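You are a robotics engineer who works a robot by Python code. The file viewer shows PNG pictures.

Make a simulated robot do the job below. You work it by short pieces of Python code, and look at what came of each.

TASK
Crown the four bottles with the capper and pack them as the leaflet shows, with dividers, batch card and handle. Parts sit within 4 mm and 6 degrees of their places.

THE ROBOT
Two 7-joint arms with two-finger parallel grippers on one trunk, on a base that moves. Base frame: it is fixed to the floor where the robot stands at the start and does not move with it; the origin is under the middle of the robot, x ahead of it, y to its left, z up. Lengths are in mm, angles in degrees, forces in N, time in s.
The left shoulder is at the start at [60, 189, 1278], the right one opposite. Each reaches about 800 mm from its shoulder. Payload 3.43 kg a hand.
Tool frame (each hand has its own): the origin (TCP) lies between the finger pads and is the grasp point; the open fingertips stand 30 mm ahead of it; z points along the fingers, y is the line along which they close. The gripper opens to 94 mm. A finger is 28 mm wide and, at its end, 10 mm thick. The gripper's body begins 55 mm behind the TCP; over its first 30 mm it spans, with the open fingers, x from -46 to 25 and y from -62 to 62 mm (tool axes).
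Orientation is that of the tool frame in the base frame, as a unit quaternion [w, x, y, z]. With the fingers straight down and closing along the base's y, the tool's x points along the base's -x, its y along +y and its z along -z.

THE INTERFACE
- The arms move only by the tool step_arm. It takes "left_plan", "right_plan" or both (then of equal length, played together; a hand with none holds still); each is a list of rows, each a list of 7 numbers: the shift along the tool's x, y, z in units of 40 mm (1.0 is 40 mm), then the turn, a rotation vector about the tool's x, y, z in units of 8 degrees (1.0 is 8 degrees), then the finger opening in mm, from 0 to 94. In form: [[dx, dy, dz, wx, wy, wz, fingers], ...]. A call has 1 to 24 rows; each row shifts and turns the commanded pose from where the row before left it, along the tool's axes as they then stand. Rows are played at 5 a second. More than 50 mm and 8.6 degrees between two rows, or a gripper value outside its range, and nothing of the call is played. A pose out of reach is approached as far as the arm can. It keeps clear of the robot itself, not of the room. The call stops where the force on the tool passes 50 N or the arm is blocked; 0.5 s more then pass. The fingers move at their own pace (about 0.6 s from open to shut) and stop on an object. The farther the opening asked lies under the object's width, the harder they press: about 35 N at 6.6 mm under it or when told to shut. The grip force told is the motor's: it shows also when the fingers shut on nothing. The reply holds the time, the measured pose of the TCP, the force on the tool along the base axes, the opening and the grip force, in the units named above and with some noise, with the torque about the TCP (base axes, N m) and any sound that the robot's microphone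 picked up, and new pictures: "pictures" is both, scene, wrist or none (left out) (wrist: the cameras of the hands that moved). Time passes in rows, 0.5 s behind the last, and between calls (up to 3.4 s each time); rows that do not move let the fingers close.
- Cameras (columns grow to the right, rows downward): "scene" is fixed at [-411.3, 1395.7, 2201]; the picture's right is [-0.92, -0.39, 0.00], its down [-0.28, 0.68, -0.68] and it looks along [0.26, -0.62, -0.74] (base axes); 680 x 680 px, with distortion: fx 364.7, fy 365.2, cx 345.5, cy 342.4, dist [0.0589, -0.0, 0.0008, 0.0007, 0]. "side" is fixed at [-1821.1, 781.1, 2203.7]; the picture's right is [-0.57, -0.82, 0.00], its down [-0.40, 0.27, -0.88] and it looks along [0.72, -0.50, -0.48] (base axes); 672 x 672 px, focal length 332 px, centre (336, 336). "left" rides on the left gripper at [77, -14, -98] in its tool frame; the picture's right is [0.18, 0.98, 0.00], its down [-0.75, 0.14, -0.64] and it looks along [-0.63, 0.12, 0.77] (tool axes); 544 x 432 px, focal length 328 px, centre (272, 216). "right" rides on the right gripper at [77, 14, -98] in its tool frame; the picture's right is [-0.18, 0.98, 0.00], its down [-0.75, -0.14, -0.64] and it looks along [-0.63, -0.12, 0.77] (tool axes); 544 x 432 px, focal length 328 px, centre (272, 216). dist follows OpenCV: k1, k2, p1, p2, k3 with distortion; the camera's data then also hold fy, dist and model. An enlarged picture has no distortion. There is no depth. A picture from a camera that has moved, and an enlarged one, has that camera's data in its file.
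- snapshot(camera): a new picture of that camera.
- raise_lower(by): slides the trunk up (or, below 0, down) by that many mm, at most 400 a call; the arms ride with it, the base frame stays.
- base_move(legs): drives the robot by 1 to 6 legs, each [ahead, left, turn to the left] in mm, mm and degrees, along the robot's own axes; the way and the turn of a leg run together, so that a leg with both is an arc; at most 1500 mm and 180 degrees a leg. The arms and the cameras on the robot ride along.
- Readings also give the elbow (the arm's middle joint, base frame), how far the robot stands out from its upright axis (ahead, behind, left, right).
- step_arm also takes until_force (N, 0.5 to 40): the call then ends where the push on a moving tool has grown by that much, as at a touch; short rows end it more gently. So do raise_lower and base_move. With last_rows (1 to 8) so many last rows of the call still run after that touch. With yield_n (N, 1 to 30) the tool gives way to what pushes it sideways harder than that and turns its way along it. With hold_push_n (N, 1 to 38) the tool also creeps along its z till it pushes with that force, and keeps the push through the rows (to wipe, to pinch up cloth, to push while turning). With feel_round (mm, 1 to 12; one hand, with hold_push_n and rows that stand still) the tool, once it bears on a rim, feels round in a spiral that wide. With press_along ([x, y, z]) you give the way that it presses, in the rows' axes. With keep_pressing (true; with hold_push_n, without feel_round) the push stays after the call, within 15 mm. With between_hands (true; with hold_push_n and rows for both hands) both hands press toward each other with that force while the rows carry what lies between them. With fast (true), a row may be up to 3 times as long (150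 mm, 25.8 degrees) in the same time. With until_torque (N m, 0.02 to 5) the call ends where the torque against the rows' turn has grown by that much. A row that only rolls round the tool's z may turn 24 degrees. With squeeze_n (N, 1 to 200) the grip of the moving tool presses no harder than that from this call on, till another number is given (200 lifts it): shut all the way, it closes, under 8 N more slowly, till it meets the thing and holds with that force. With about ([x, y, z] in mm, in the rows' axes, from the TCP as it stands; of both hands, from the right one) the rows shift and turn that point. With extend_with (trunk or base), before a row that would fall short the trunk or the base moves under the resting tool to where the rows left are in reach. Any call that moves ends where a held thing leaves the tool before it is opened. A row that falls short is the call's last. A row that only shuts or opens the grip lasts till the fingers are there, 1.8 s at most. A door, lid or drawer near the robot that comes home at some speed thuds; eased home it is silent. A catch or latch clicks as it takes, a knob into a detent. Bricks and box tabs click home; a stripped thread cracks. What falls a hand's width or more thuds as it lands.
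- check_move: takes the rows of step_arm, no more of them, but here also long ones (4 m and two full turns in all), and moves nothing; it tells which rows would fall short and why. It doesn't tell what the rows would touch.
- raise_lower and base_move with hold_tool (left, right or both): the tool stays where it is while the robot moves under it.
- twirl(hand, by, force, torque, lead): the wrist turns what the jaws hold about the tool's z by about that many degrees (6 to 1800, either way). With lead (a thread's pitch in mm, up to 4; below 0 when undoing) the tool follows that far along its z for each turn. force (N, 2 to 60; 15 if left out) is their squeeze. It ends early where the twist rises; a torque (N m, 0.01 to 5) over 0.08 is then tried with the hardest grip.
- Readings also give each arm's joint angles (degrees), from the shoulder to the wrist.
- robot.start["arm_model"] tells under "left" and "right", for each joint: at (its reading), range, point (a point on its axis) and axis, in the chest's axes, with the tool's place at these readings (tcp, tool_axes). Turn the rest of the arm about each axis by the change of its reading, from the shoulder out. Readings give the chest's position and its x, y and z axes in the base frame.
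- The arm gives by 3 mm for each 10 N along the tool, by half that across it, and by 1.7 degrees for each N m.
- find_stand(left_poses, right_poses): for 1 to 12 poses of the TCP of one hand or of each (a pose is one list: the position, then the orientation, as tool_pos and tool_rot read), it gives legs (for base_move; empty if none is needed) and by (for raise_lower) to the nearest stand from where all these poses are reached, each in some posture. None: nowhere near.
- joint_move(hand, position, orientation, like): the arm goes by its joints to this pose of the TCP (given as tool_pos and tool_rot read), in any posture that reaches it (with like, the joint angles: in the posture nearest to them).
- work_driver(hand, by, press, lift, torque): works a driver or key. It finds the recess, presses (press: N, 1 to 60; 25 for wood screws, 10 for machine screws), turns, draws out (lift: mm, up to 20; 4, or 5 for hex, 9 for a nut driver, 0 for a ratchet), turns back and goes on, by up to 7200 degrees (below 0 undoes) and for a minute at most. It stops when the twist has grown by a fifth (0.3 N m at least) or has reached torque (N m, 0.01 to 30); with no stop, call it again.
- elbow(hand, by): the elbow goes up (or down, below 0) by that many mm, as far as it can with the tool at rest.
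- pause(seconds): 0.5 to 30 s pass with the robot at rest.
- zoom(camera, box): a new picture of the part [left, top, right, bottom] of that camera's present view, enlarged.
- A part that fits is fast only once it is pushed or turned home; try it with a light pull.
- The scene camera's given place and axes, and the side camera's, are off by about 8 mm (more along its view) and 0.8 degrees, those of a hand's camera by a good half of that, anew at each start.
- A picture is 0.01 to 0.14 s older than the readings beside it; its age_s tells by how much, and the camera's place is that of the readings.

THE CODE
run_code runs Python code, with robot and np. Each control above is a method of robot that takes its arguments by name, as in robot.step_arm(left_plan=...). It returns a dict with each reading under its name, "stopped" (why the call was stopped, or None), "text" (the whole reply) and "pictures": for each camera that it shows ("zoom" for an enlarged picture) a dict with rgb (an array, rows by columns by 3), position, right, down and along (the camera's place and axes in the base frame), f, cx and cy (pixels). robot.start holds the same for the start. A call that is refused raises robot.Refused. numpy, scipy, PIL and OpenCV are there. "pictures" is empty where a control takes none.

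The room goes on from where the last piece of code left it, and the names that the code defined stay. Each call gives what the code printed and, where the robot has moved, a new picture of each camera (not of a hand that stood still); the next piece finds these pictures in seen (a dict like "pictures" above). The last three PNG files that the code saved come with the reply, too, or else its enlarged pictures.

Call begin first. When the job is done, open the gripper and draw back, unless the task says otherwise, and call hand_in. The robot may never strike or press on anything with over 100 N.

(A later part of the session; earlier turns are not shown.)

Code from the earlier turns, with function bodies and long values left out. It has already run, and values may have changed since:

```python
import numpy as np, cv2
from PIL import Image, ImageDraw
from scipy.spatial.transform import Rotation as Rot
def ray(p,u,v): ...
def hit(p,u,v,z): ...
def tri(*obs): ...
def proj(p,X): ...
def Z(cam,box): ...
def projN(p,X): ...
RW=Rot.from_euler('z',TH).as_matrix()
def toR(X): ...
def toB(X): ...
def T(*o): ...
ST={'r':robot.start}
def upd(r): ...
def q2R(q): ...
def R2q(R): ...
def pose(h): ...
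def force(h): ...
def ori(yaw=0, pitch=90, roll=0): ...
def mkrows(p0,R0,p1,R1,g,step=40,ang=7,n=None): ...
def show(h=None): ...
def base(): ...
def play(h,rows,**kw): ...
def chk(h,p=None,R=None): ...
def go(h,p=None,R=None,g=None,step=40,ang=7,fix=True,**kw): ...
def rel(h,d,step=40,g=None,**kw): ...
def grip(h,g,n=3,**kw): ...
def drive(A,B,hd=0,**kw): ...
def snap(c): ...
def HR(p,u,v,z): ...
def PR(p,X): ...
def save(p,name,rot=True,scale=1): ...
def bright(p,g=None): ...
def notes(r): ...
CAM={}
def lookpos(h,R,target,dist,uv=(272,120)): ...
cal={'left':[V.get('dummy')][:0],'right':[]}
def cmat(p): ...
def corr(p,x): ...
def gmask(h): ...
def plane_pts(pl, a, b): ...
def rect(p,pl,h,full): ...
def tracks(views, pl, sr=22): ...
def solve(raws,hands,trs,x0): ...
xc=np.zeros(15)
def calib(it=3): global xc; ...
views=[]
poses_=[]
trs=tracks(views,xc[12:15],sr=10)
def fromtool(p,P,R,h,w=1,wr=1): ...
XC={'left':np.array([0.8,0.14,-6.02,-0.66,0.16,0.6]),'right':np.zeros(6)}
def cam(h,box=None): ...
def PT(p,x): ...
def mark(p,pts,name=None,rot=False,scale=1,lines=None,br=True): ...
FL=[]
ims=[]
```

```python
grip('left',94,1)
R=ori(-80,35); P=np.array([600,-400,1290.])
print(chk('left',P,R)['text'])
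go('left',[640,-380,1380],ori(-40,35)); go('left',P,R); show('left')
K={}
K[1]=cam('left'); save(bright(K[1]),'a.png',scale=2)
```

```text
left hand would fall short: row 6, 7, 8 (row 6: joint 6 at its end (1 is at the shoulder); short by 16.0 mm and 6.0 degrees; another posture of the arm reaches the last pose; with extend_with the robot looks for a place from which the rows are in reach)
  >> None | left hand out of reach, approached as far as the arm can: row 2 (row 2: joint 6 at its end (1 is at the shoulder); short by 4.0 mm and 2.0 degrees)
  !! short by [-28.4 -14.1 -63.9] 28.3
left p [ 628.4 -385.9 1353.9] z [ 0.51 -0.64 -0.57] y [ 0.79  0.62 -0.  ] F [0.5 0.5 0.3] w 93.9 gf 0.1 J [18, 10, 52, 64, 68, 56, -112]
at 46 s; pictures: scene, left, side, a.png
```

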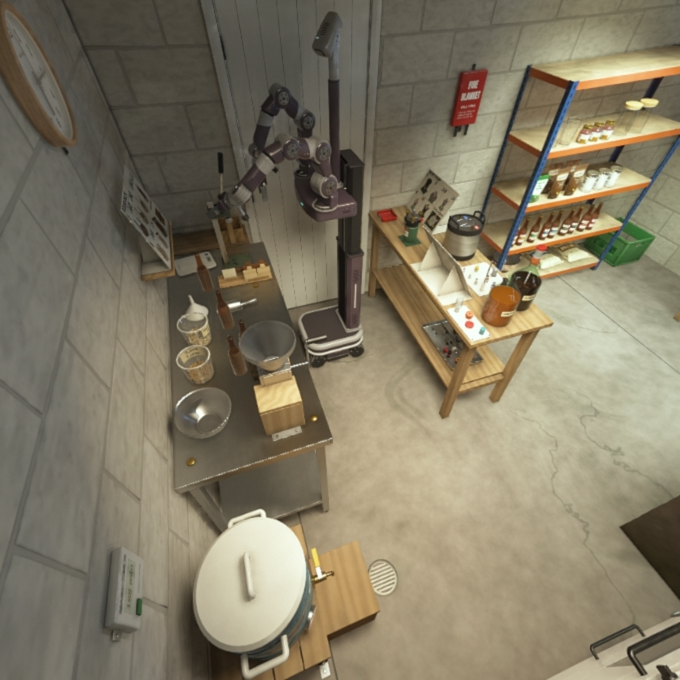

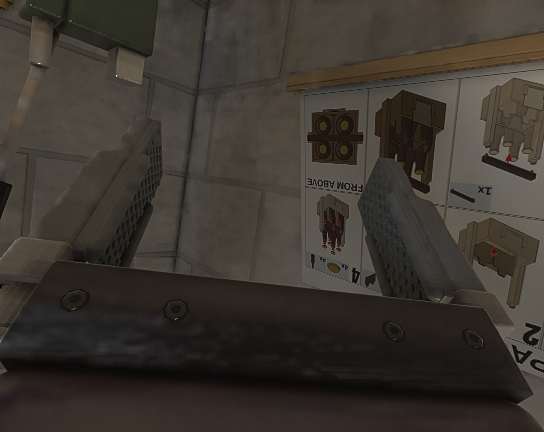

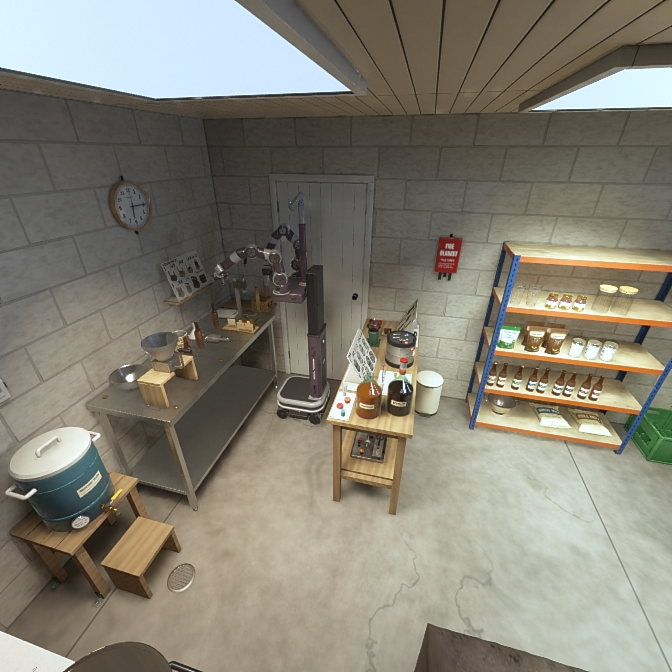

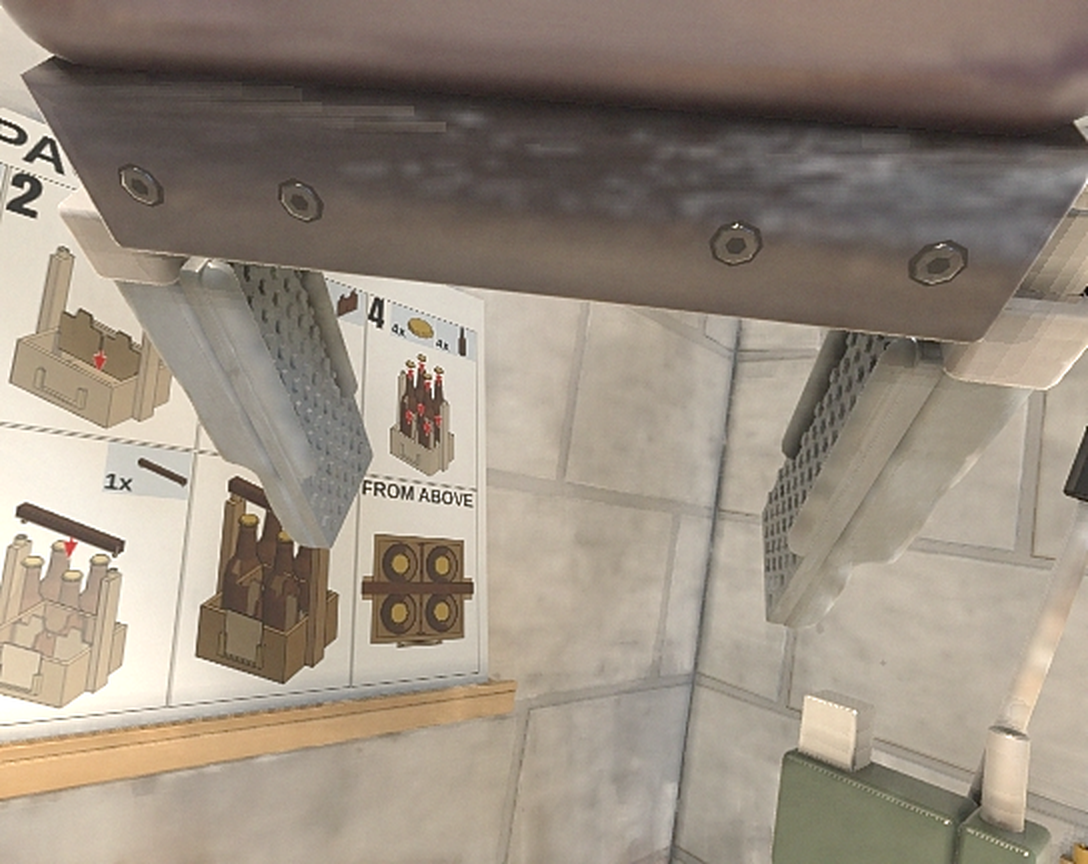

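```python
AM=robot.start['arm_model']
def chest():
    r=ST['r']; return toR(r['chest position']),RW.T@np.array(r['chest axes']).T
def rodr(a,t):
    K_=np.array([[0,-a[2],a[1]],[a[2],0,-a[0]],[-a[1],a[0],0]]); return np.eye(3)+np.sin(t)*K_+(1-np.cos(t))*K_@K_
AMn={h:dict(at=np.array(m['at']),rng=np.array(m['range']),pt=np.array(m['point']),ax=np.array(m['axis'])/np.linalg.norm(m['axis'],axis=1)[:,None],tcp=np.array(m['tcp']),R=np.array(m['tool_axes']).T) for h,m in AM.items()}
def fk(h,q,ch=None):
    m=AMn[h]; t,R=chest() if ch is None else ch; t=t.copy(); pts=[];axs=[]
    for i in range(7):
        pts.append(R@m['pt'][i]+t); axs.append(R@m['ax'][i])
        Q=rodr(m['ax'][i],np.radians(q[i]-m['at'][i])); t=t+R@(m['pt'][i]-Q@m['pt'][i]); R=R@Q
    return R@m['tcp']+t,R@m['R'],np.array(pts),np.array(axs)
def J(h): return np.array(ST['r'][h+'_joint angles'],float)
def ik(h,P,R,q0=None,ch=None,marg=3,it=120):
    m=AMn[h]; q=(J(h) if q0 is None else np.array(q0,float)).copy(); lo=m['rng'][:,0]+marg; hi=m['rng'][:,1]-marg; q=np.clip(q,lo,hi)
    ch=chest() if ch is None else ch
    for k in range(it):
        p,Rr,pts,axs=fk(h,q,ch); e=np.r_[np.array(P)-p,200*Rot.from_matrix(R@Rr.T).as_rotvec()]
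        if np.linalg.norm(e)<0.3: break
        Jm=np.vstack([np.cross(axs,p-pts).T,200*axs.T]); act=np.ones(7)
        for _ in range(3):
            Ja=Jm*act; dq=Ja.T@np.linalg.solve(Ja@Ja.T+100*np.eye(6),e)
            bad=((q<=lo+1e-6)&(dq<0))|((q>=hi-1e-6)&(dq>0))
            if not bad.any(): break
            act[bad]=0
        dq=np.degrees(dq); dq*=min(1,15/max(np.abs(dq).max(),1e-9)); q=np.clip(q+dq,lo,hi)
    return q,np.linalg.norm(e)
def CH(A,B,z,hd=0): return np.array([A,B,z],float),Rot.from_euler('z',hd,degrees=True).as_matrix()
def iks(h,P,R,ch=None):
    out=[]
    for j5 in (0,90,-90,150,-150):
        for j6 in (30,-50):
            for j7 in (-90,90):
                q,e=ik(h,P,R,[0,20,30,80,j5,j6,j7],ch,it=60)
                if e<1 and not any(np.abs(q-o)[4:].max()<45 for o in out): out.append(q)
    return out
p,R_,pts,_=fk('left',J('left')); print(p,pose('left')[0],np.degrees(Rot.from_matrix(R_.T@pose('left')[1]).magnitude()),pts[3],toR(ST['r']['left_elbow']))
for P,R in [([600,-400,1250],ori(-80,35)),([480,-450,1200],ori(-60,40)),([520,-450,1200],ori(-65,55))]:
    print([q.round().tolist() for q in iks('left',P,R)])
base()
```

```text
[ 627.91 -386.38 1353.82] [ 628.39 -385.9  1353.9 ] 0.15891070695673018 [ 295.81 -330.18 1600.32] [ 294.87 -331.43 1601.  ]
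[[19.0, 52.0, 4.0, 85.0, -120.0, -68.0, 42.0]]
[[15.0, 1.0, 71.0, 88.0, 88.0, 48.0, -154.0], [15.0, 28.0, 30.0, 117.0, -80.0, -49.0, 8.0]]
[[7.0, 12.0, 53.0, 87.0, 67.0, 36.0, -131.0], [7.0, 39.0, 4.0, 119.0, -99.0, -34.0, 32.0]]
base [  57.54 -580.37] -0.10000000000000142 chest z 1399.4 trunk [-957.0, 33.0] t 46.3
at 46 s; pictures: none, as the robot has not moved
```

```python
R=ori(-68,56); P=np.array([520,-460,1200.])
print(chk('left',P,R)['text'])
go('left',P,R); show('left')
K[2]=cam('left'); K[3]=cam('left',[150,0,400,270]); save(bright(K[3]),'a.png',scale=2)
```

```text
every row is in reach
left p [ 517.4 -460.2 1200.7] z [ 0.21 -0.52 -0.83] y [ 0.93  0.38 -0.  ] F [-0.2  0.6 -0.9] w 93.9 gf 0.1 J [5, 5, 66, 76, 59, 39, -122]
at 49 s; pictures: scene, left, side, a.png
```

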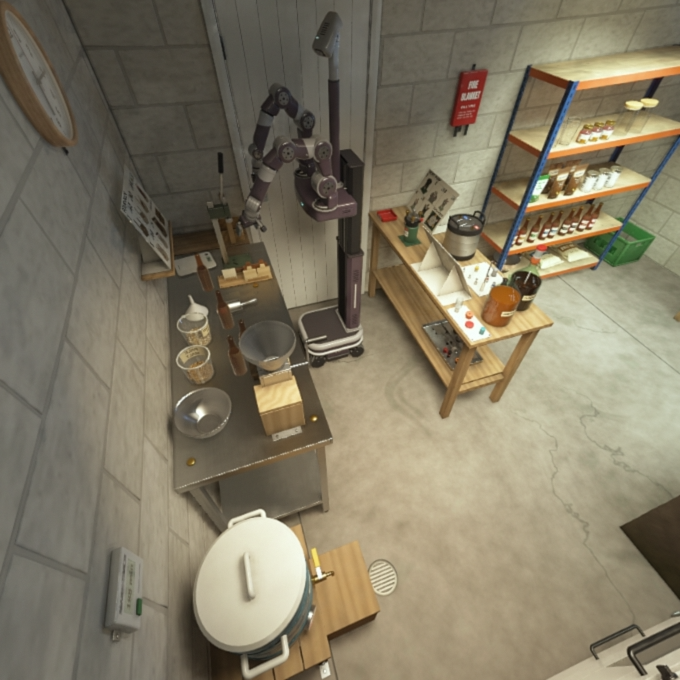

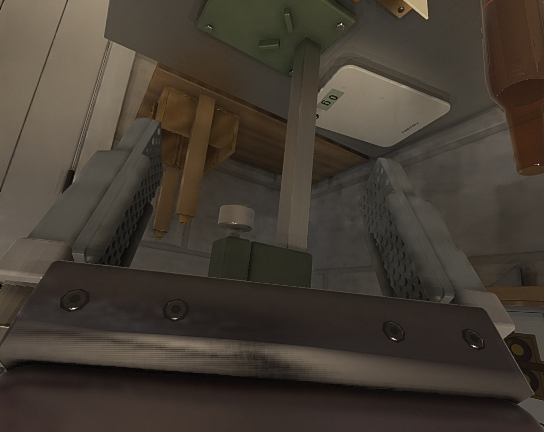

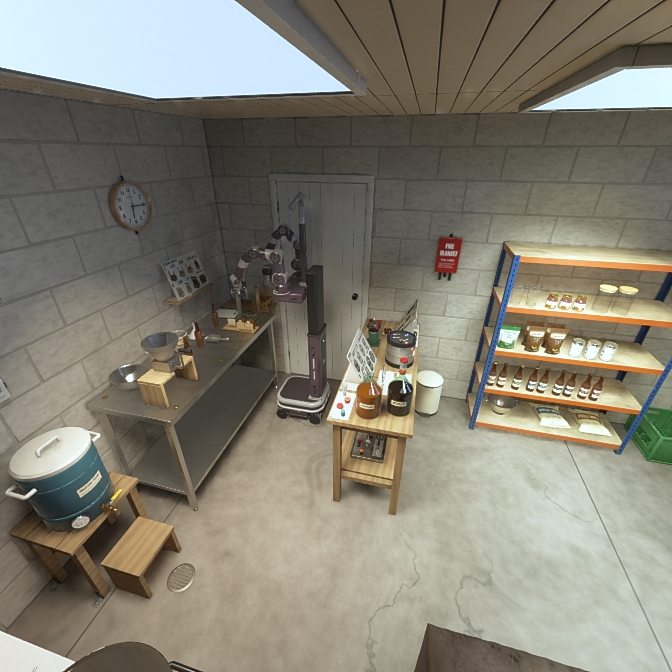

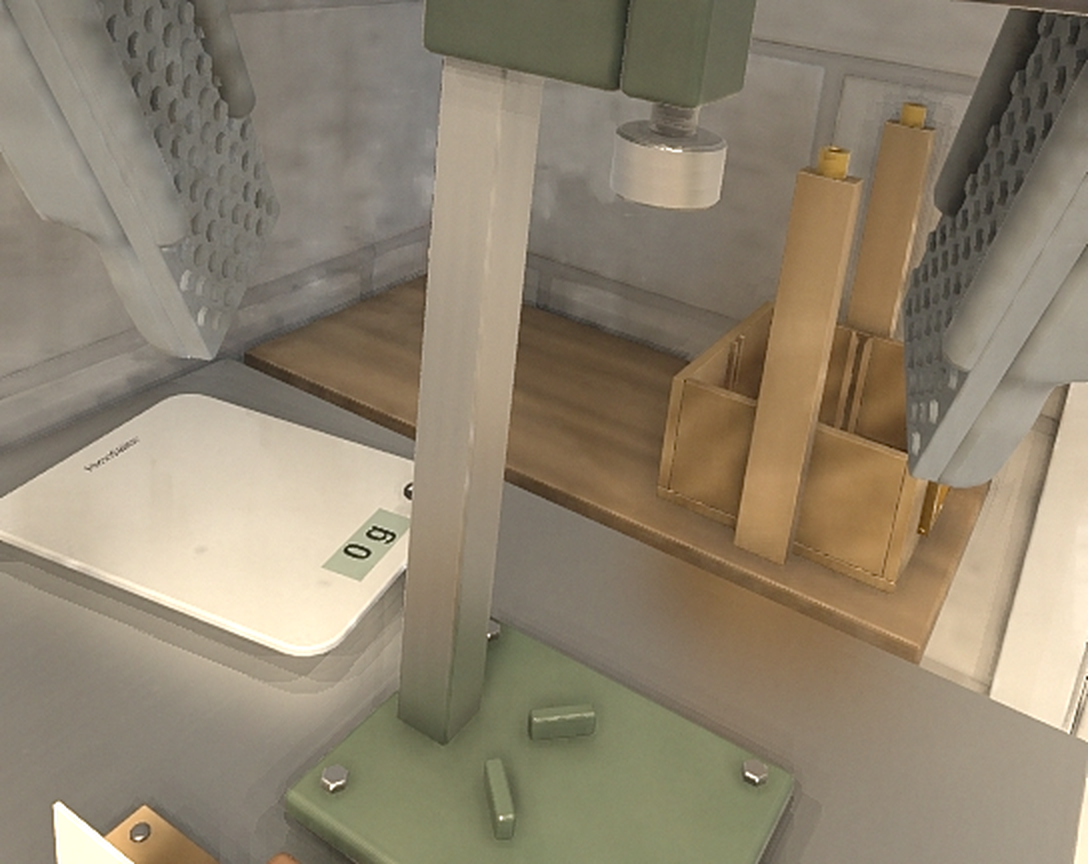

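```python
def virt(p,target,half,up=(0,0,1),size=(900,900)):
    o=np.array(p['position']); a=toB(target)-o; dist=np.linalg.norm(a); a/=dist
    r=np.cross(a,toB(up)); r/=np.linalg.norm(r); d=np.cross(a,r)
    q=dict(position=o,right=r,down=d,along=a,f=size[0]/2*dist/half,cx=size[0]/2,cy=size[1]/2)
    for k in ('P','R','hand'): q[k]=p.get(k)
    return q
def render(q,srcs):
    W,H=int(q['cx']*2),int(q['cy']*2); u,v=np.meshgrid(np.arange(W),np.arange(H))
    D=((u-q['cx'])/q['f'])[...,None]*q['right']+((v-q['cy'])/q['f'])[...,None]*q['down']+q['along']
    out=np.zeros((H,W,3),np.uint8)
    for p in srcs:
        uu,vv=projN(p,p['position']+100*D); im=np.array(p['rgb'])
        uu=uu-0.5; vv=vv-0.5
        w=cv2.remap(im,uu.astype(np.float32),vv.astype(np.float32),cv2.INTER_CUBIC,borderMode=cv2.BORDER_REPLICATE)
        m=(uu>=0)&(vv>=0)&(uu<=im.shape[1]-1)&(vv<=im.shape[0]-1); out[m]=w[m]
    q['rgb']=out; return q
def look(h,target,half,name=None,up=(0,0,1),size=(900,900),g=0.8):
    full=cam(h); q=virt(full,target,half,up,size)
    cs=np.array([proj(full,q['position']+100*ray(q,u,v)[1]) for u in (0,size[0]) for v in (0,size[1])])
    c=(cs.min(0)+cs.max(0))/2; hw=(cs.max(0)-cs.min(0))/2*0.88; hh=max(hw[1],hw[0]*432/544,36); hw_=hh*544/432
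    srcs=[full]
    if hh<200:
        c[0]=np.clip(c[0],hw_,544-hw_); c[1]=np.clip(c[1],hh,432-hh)
        srcs.append(cam(h,[max(0,c[0]-hw_),max(0,c[1]-hh),min(544,c[0]+hw_),min(432,c[1]+hh)]))
    render(q,srcs); q['rgb']=bright(q,g); q['src']=srcs
    if name: save(q,name,False)
    return q
K[4]=look('left',[640,-740,1000],200,'a.png')
K[5]=look('left',[630,-740,865],110,'b.png')
R=ori(-62,40); P=np.array([500,-470,1260.]); print(chk('left',P,R)['text'])
```

```text
every row is in reach
at 49 s; pictures: scene, side, a.png, b.png
```

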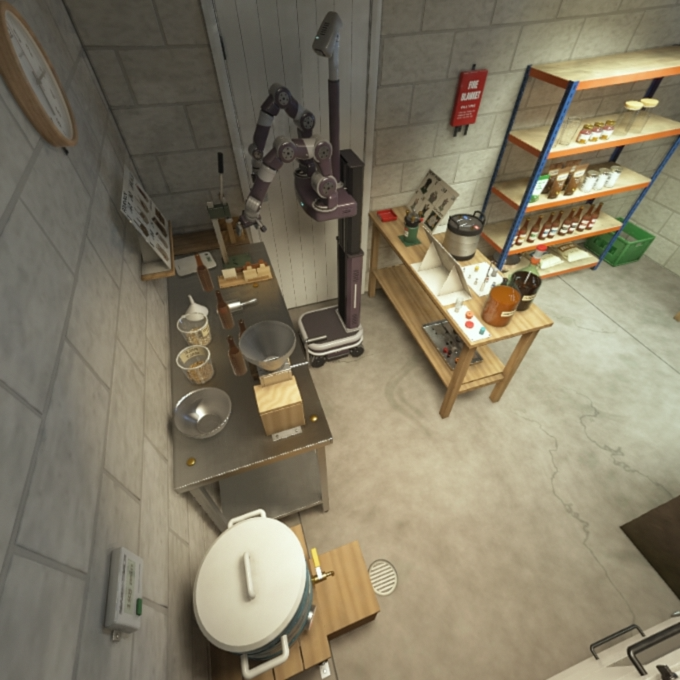

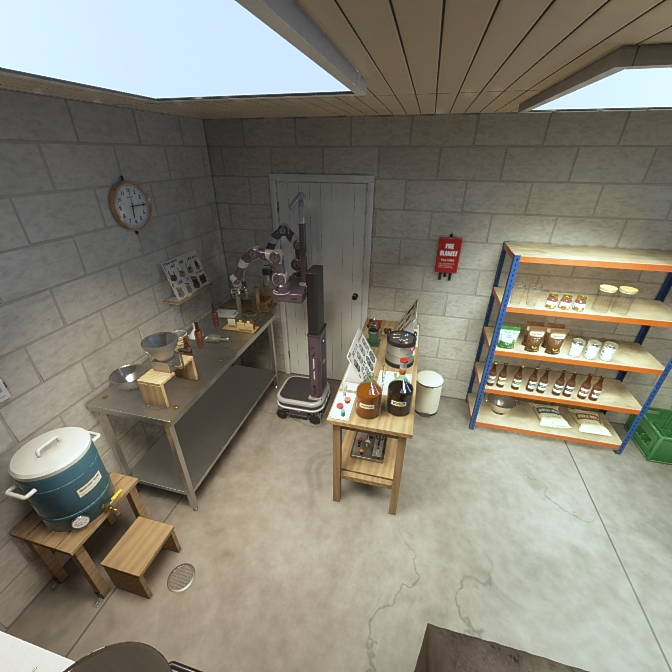

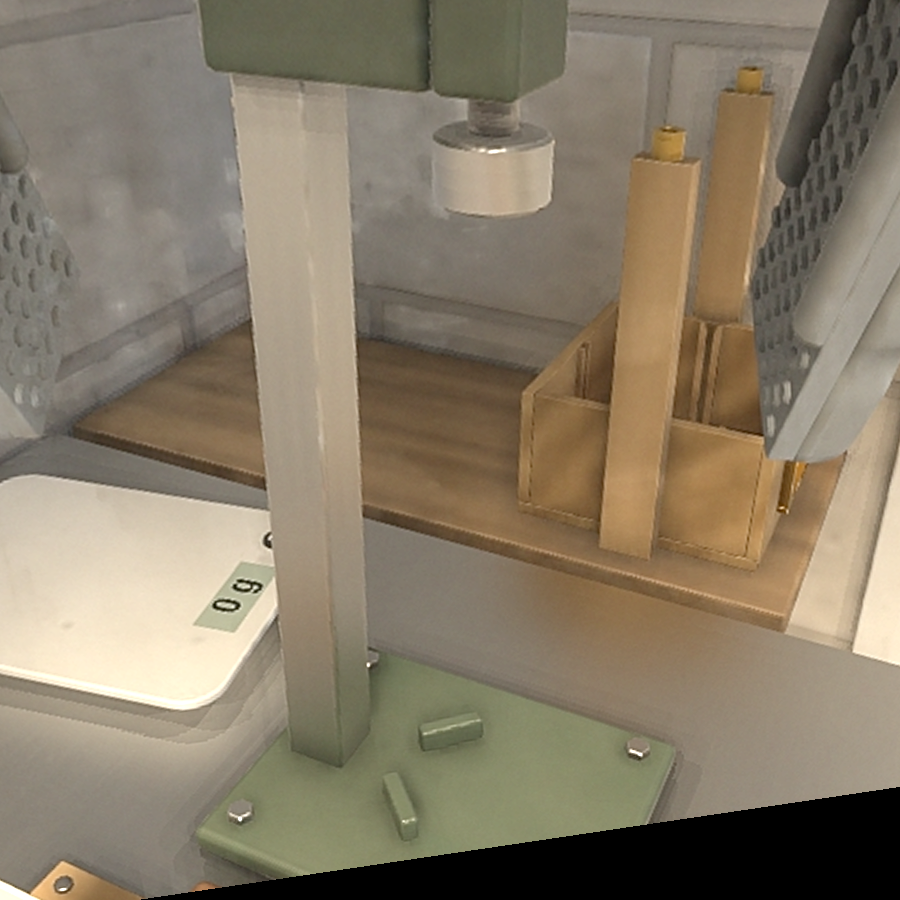

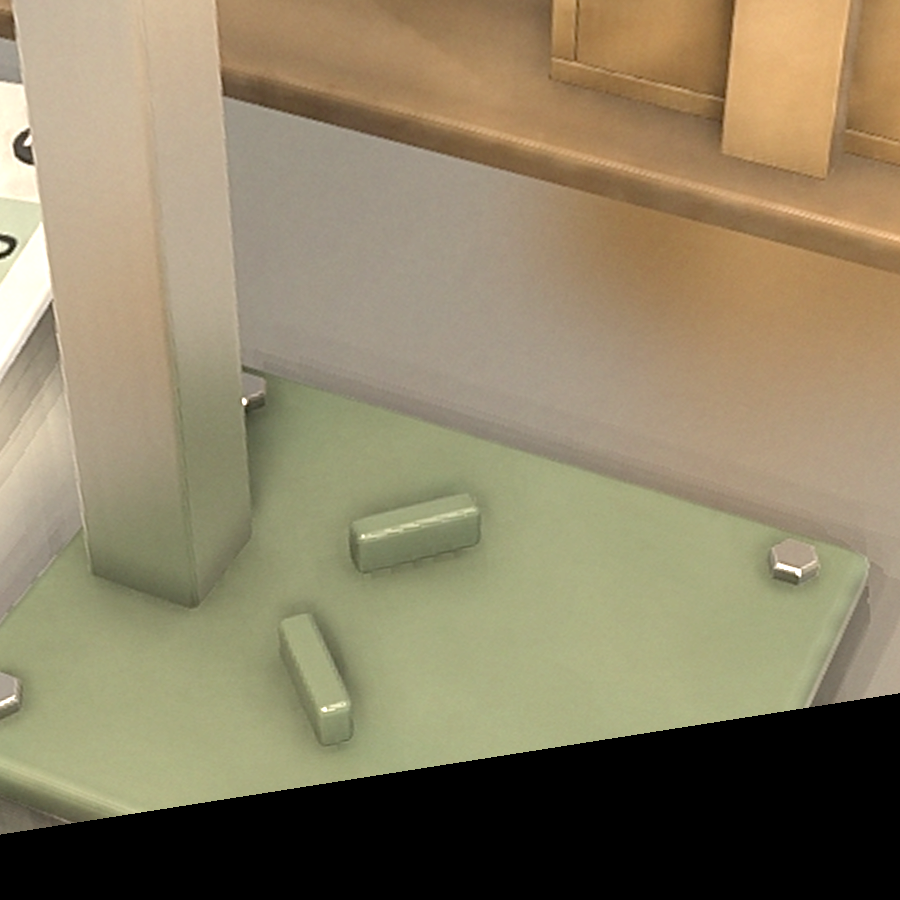

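```python
go('left',P,R); show('left')
K[6]=look('left',[630,-740,1280],230,'a.png')
K[7]=look('left',[630,-740,1190],110,'b.png')
```

```text
left p [ 502.  -470.4 1258.5] z [ 0.36 -0.68 -0.64] y [ 0.88  0.47 -0.  ] F [-0.4  0.5  0.3] w 93.9 gf 0.0 J [10, -8, 69, 86, 78, 48, -136]
at 51 s; pictures: scene, left, side, a.png, b.png
```

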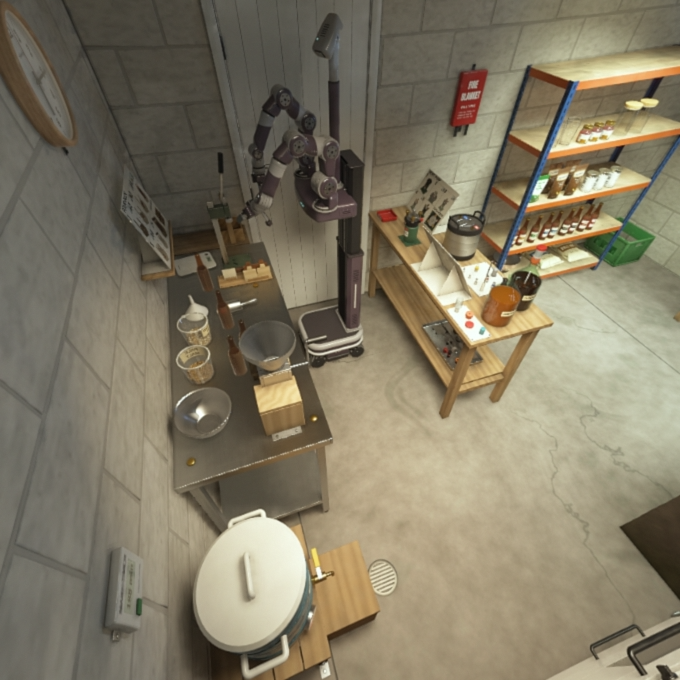

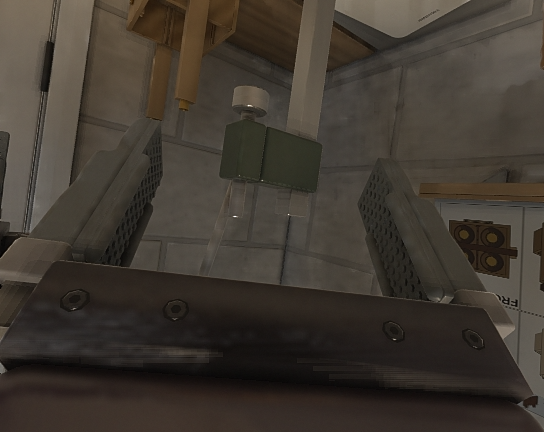

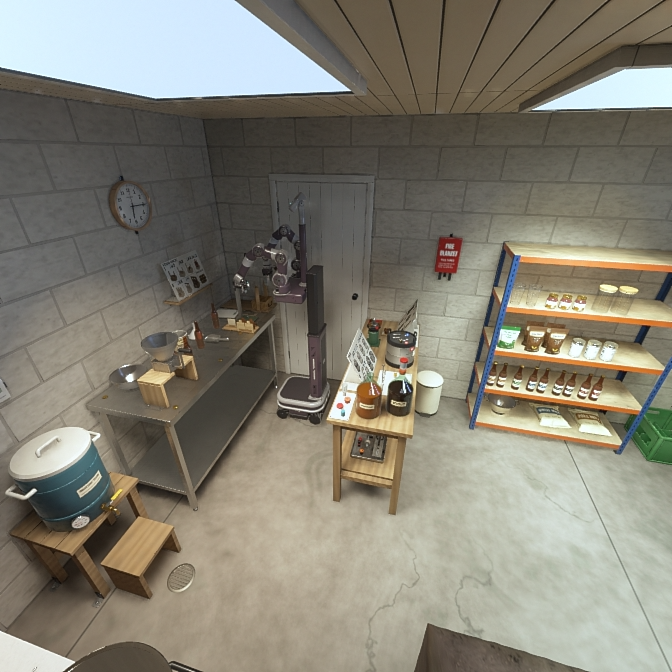

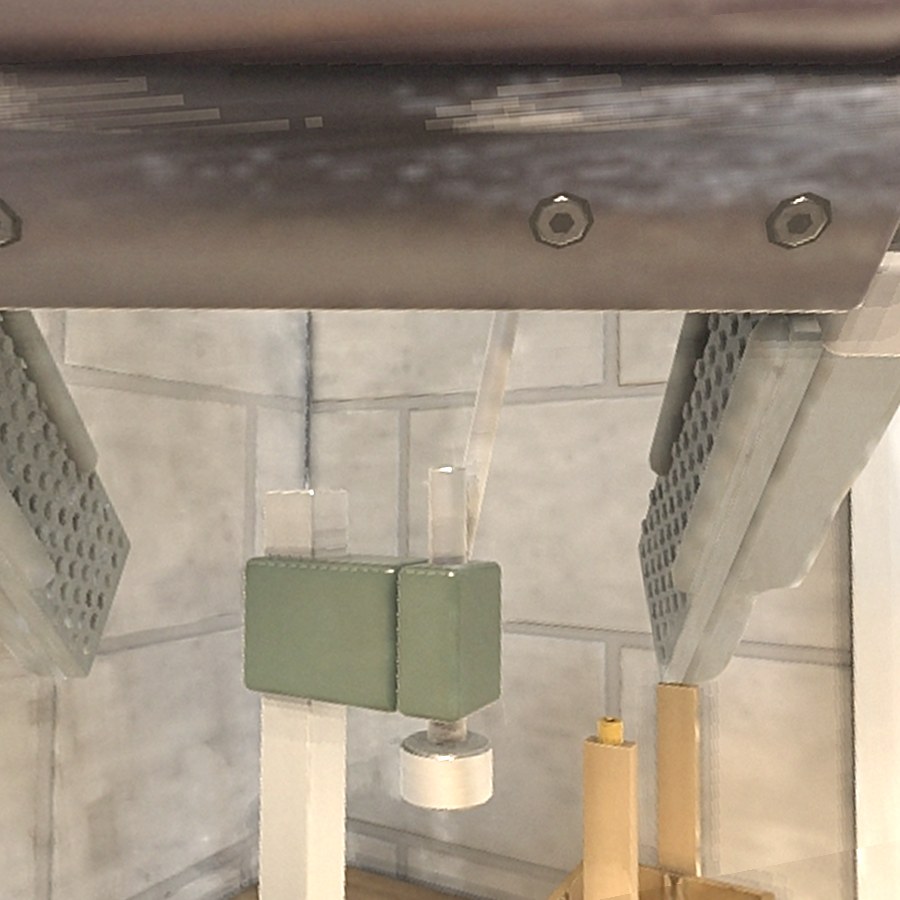

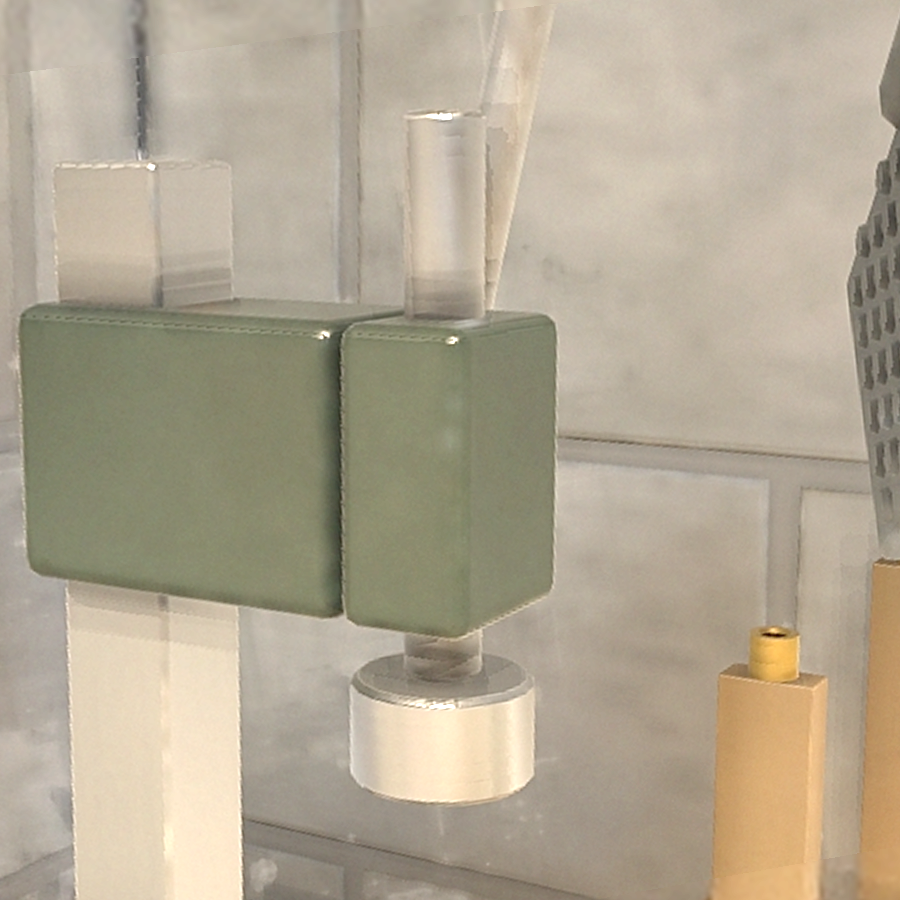

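```python
def home(h,dz=-130,dx=320):
    c,Rc=chest(); s=1 if h=='left' else -1
    hd=np.degrees(np.arctan2(Rc[1,0],Rc[0,0]))
    return go(h,c+Rc@np.array([dx,s*190,dz]),ori(hd,90),fix=False)
home('left'); drive(90,-250,0); show()
plan=[(7,30,0,320),(25,25,-30,290),(10,30,-75,300),(-8,30,-30,300),(-5,20,30,290),(10,30,75,300),(22,30,30,290),(7,22,0,230),(7,25,-100,300),(7,15,0,380)]
LC2=np.array([930,-440,1345.])
for y,p,ro,d in plan:
    R=ori(y,p,ro); P=lookpos('right',R,LC2,d); print(P,chk('right',P,R)['text'][:150])
```

```text
base [  94.09 -237.59] -0.3999999999999986 chest z 1395.8 trunk [-968.0, 22.0] t 56.3
left p [ 414.8  -49.5 1266.3] z [-0. -0. -1.] y [ 0.01  1.   -0.  ] F [0.4 0.9 0.2] w 93.9 gf 0.1 J [-1, 4, 16, 131, 0, 29, 1]
right p [ 412.3 -381.7 1247.9] z [-0. -0. -1.] y [ 0.01  1.   -0.  ] F [0.2 1.  0.5] w 94.1 gf 0.1 J [-9, -13, 49, 111, 0, 33, 9]
[ 735.92 -455.   1400.34] every row is in reach
[ 783.31 -522.74 1383.87] every row is in reach
[ 776.24 -505.78 1418.47] every row is in reach
[ 755.99 -430.03 1399.66] every row is in reach
[ 764.38 -400.97 1375.31] every row is in reach
[ 769.33 -425.8  1430.74] every row is in reach
[ 771.96 -477.49 1404.09] every row is in reach
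[ 820.02 -451.18 1374.88] every row is in reach
[ 775.2  -501.36 1420.1 ] every row is in reach
[ 668.99 -458.87 1339.41] right hand would fall short: row 4 (row 4: joint 2 at its end (1 is at the shoulder); short by 6.0 mm and 2.0 degrees; another posture of the arm reac
at 56 s; pictures: scene, right, left, side
```

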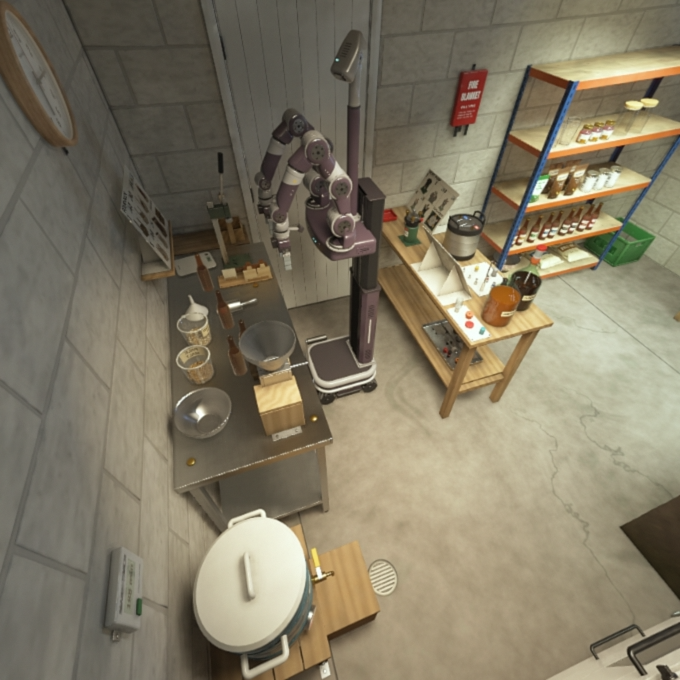

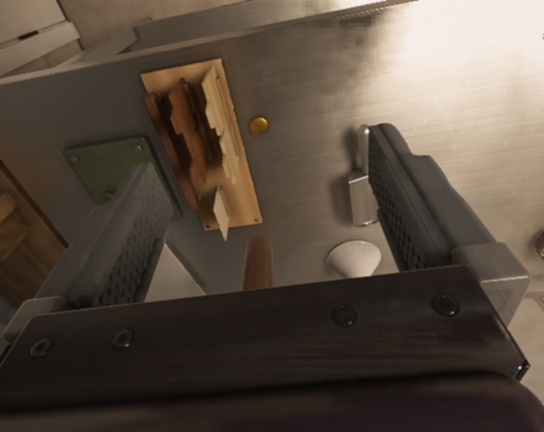

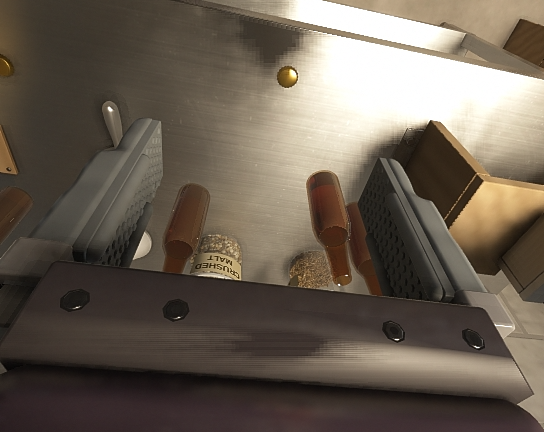

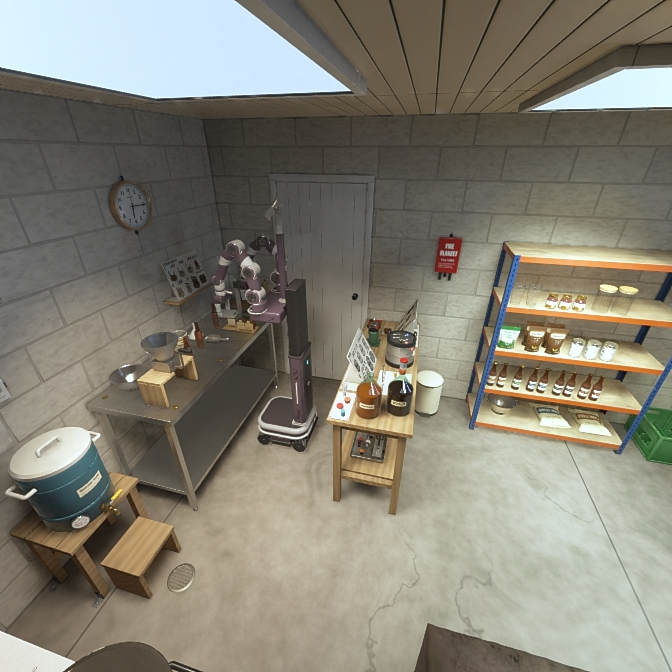

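```python
cal['right']=[]
for y,p,ro,d in plan[:9]:
    if ro==-100: ro=-60; d=340
    R=ori(y,p,ro); P=lookpos('right',R,LC2,d)
    t=chk('right',P,R)['text']
    if 'every row' not in t: print('skip',y,p,ro); continue
    go('right',P,R,fix=False); r=upd(robot.pause(seconds=0.5))
    cal['right'].append((snap('right'),Z('right',[140,0,390,200]),pose('right')))
    print(pose('right')[0]-P)
calraw={h:list(cal[h]) for h in cal}
for h in cal: cal[h]=[(fromtool(c[0],*c[2],h,0.5,0),fromtool(c[1],*c[2],h,0.5,0),c[2]) for c in calraw[h]]
xc[:6]=XC['left']
for k in range(2): calib(2)
```

```text
[ 1.48 -5.91  2.26]
[-1.44 -0.41 -3.77]
[-1.19  1.96  2.73]
[-1.2  -0.64 -0.66]
[ 0.9  -1.33  1.19]
[-0.72  0.31 -0.04]
[ 1.96 -0.55 -1.79]
[ 0.   -0.01  0.92]
[-1.87  0.52 -1.97]
x [  0.97  -1.71  -2.71  -0.77   0.18   0.13   4.34  -1.82  -2.01   0.06   0.52  -0.3  -33.7   -0.4   15.04] rms 0.6202056981945486 med 0.4877443315567162 326 4081
[0.64, 0.57, 0.38, 0.3, 0.25, 0.24, 0.62, 0.46, 0.56, 0.67, 0.5, 0.48, 0.74, 0.61, 0.58, 0.68, 0.35, 0.47, 0.56, 0.3, 0.72, 0.42, 0.47, 0.25, 0.92, 1.27, 0.3, 0.45, 0.38, 0.32, 0.31, 0.36, 0.57, 0.74]
x [  1.06  -1.66  -2.86  -0.76   0.16   0.15   4.13  -1.66  -2.17   0.08   0.55  -0.26 -33.68  -0.4   15.03] rms 0.5874100763225193 med 0.4782718371955146 264 3133
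[0.65, 0.58, 0.37, 0.31, 0.25, 0.27, 0.63, 0.49, 0.57, 0.66, 0.47, 0.46, 0.75, 0.57, 0.57, 0.68, 0.34, 0.47, 0.51, 0.32, 0.73, 0.4, 0.45, 0.26, 0.92, 1.28, 0.29, 0.45, 0.36, 0.32, 0.33, 0.38, 0.59, 0.8]
x [  0.97  -1.71  -2.95  -0.77   0.18   0.12   4.21  -1.73  -2.23   0.07   0.54  -0.29 -33.69  -0.41  15.04] rms 0.6329435868119592 med 0.4758549516772276 249 3098
[0.65, 0.58, 0.36, 0.29, 0.25, 0.27, 0.64, 0.49, 0.53, 0.65, 0.47, 0.47, 0.75, 0.6, 0.56, 0.67, 0.33, 0.46, 0.52, 0.29, 0.75, 0.41, 0.45, 0.26, 0.92, 1.28, 0.3, 0.44, 0.35, 0.34, 0.3, 0.38, 0.6, 0.78]
x [  1.04  -1.65  -2.83  -0.76   0.16   0.14   4.15  -1.68  -2.15   0.08   0.54  -0.25 -33.68  -0.4   15.03] rms 0.5966495256906261 med 0.4791217452950411 270 3209
[0.65, 0.58, 0.36, 0.3, 0.26, 0.27, 0.64, 0.47, 0.55, 0.66, 0.48, 0.45, 0.77, 0.58, 0.56, 0.66, 0.34, 0.47, 0.52, 0.33, 0.74, 0.4, 0.46, 0.26, 0.92, 1.28, 0.29, 0.43, 0.35, 0.31, 0.33, 0.39, 0.59, 0.78]
at 81 s; pictures: scene, right, side, 184_zoom.png, 189_zoom.png, 194_zoom.png
```

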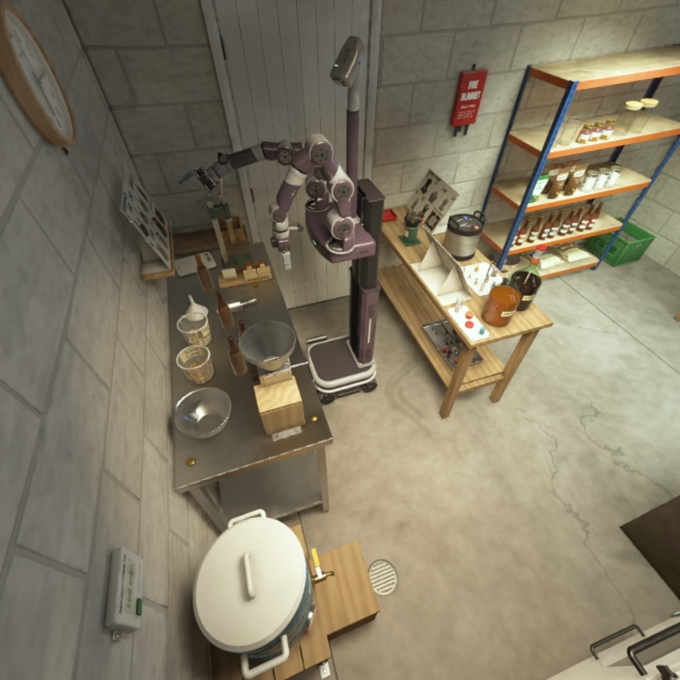

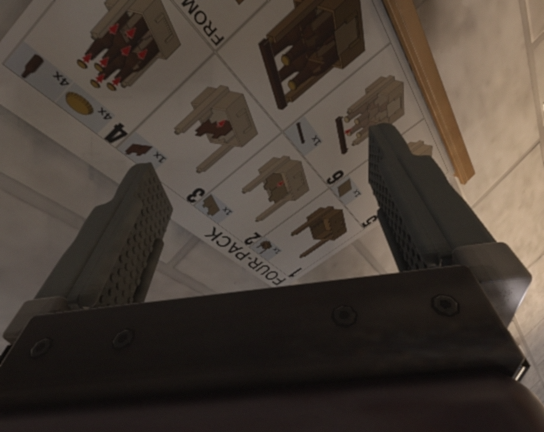

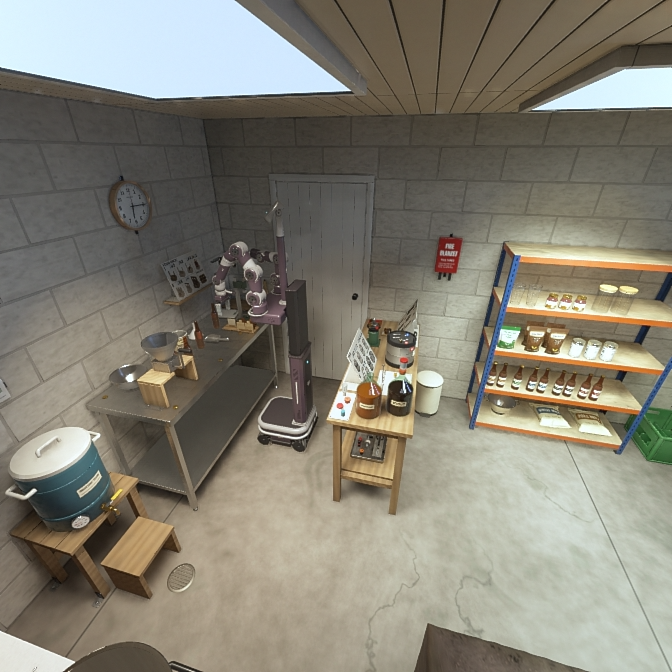

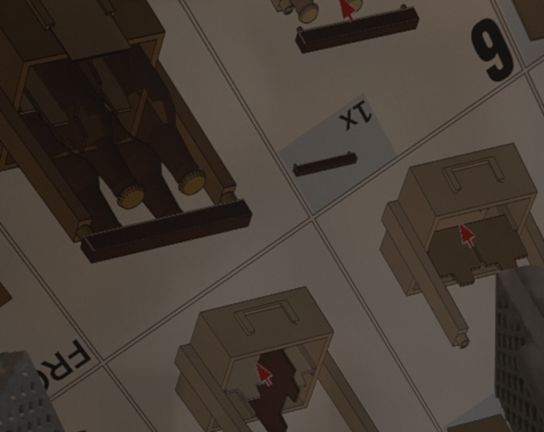

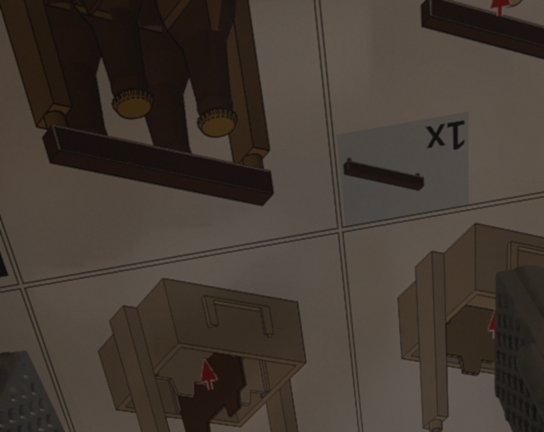

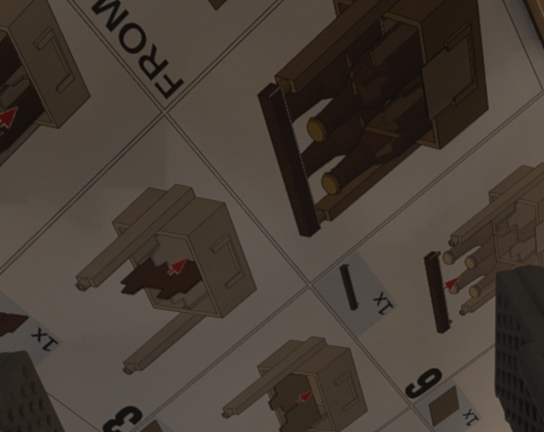

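```python
XC['right']=xc[6:12].copy()
go('right',[600,-430,1300],ori(0,60),fix=False); home('right')
FT={}
for h in ['left','right']:
    ims=[]
    for w in [92,30]:
        grip(h,w,6); upd(robot.pause(seconds=0.5)); ww=ST['r'][h+'_gripper_width']; f=cam(h)
        for s in (-1,1):
            c=PT(f,[0,s*ww/2,27]); p=cam(h,[c[0]-57,c[1]-45,c[0]+57,c[1]+45]); FT[h,w,s]=(p,ww)
            ims.append(mark(p,[PT(p,[sx*14,s*ww/2,30]) for sx in (-1,0,1)]))
    save(np.vstack([np.hstack(ims[:2]),np.hstack(ims[2:])]),h+'.png',False)
    grip(h,94,3)
print({k:v[1] for k,v in FT.items()})
```

```text
>> None | right hand out of reach, approached as far as the arm can: row 10 (row 10: joint 5, 7 at its end (1 is at the shoulder); short by 6.0 mm and 3.0 degrees)
  >> None | right hand out of reach, approached as far as the arm can: row 1 (row 1: joint 5, 7 at its end (1 is at the shoulder); short by 15.0 mm and 2.0 degrees)
{('left', 92, -1): 93.9, ('left', 92, 1): 93.9, ('left', 30, -1): 30.0, ('left', 30, 1): 30.0, ('right', 92, -1): 94.1, ('right', 92, 1): 94.1, ('right', 30, -1): 30.1, ('right', 30, 1): 30.1}
at 97 s; pictures: scene, right, side, left.png, right.png
```

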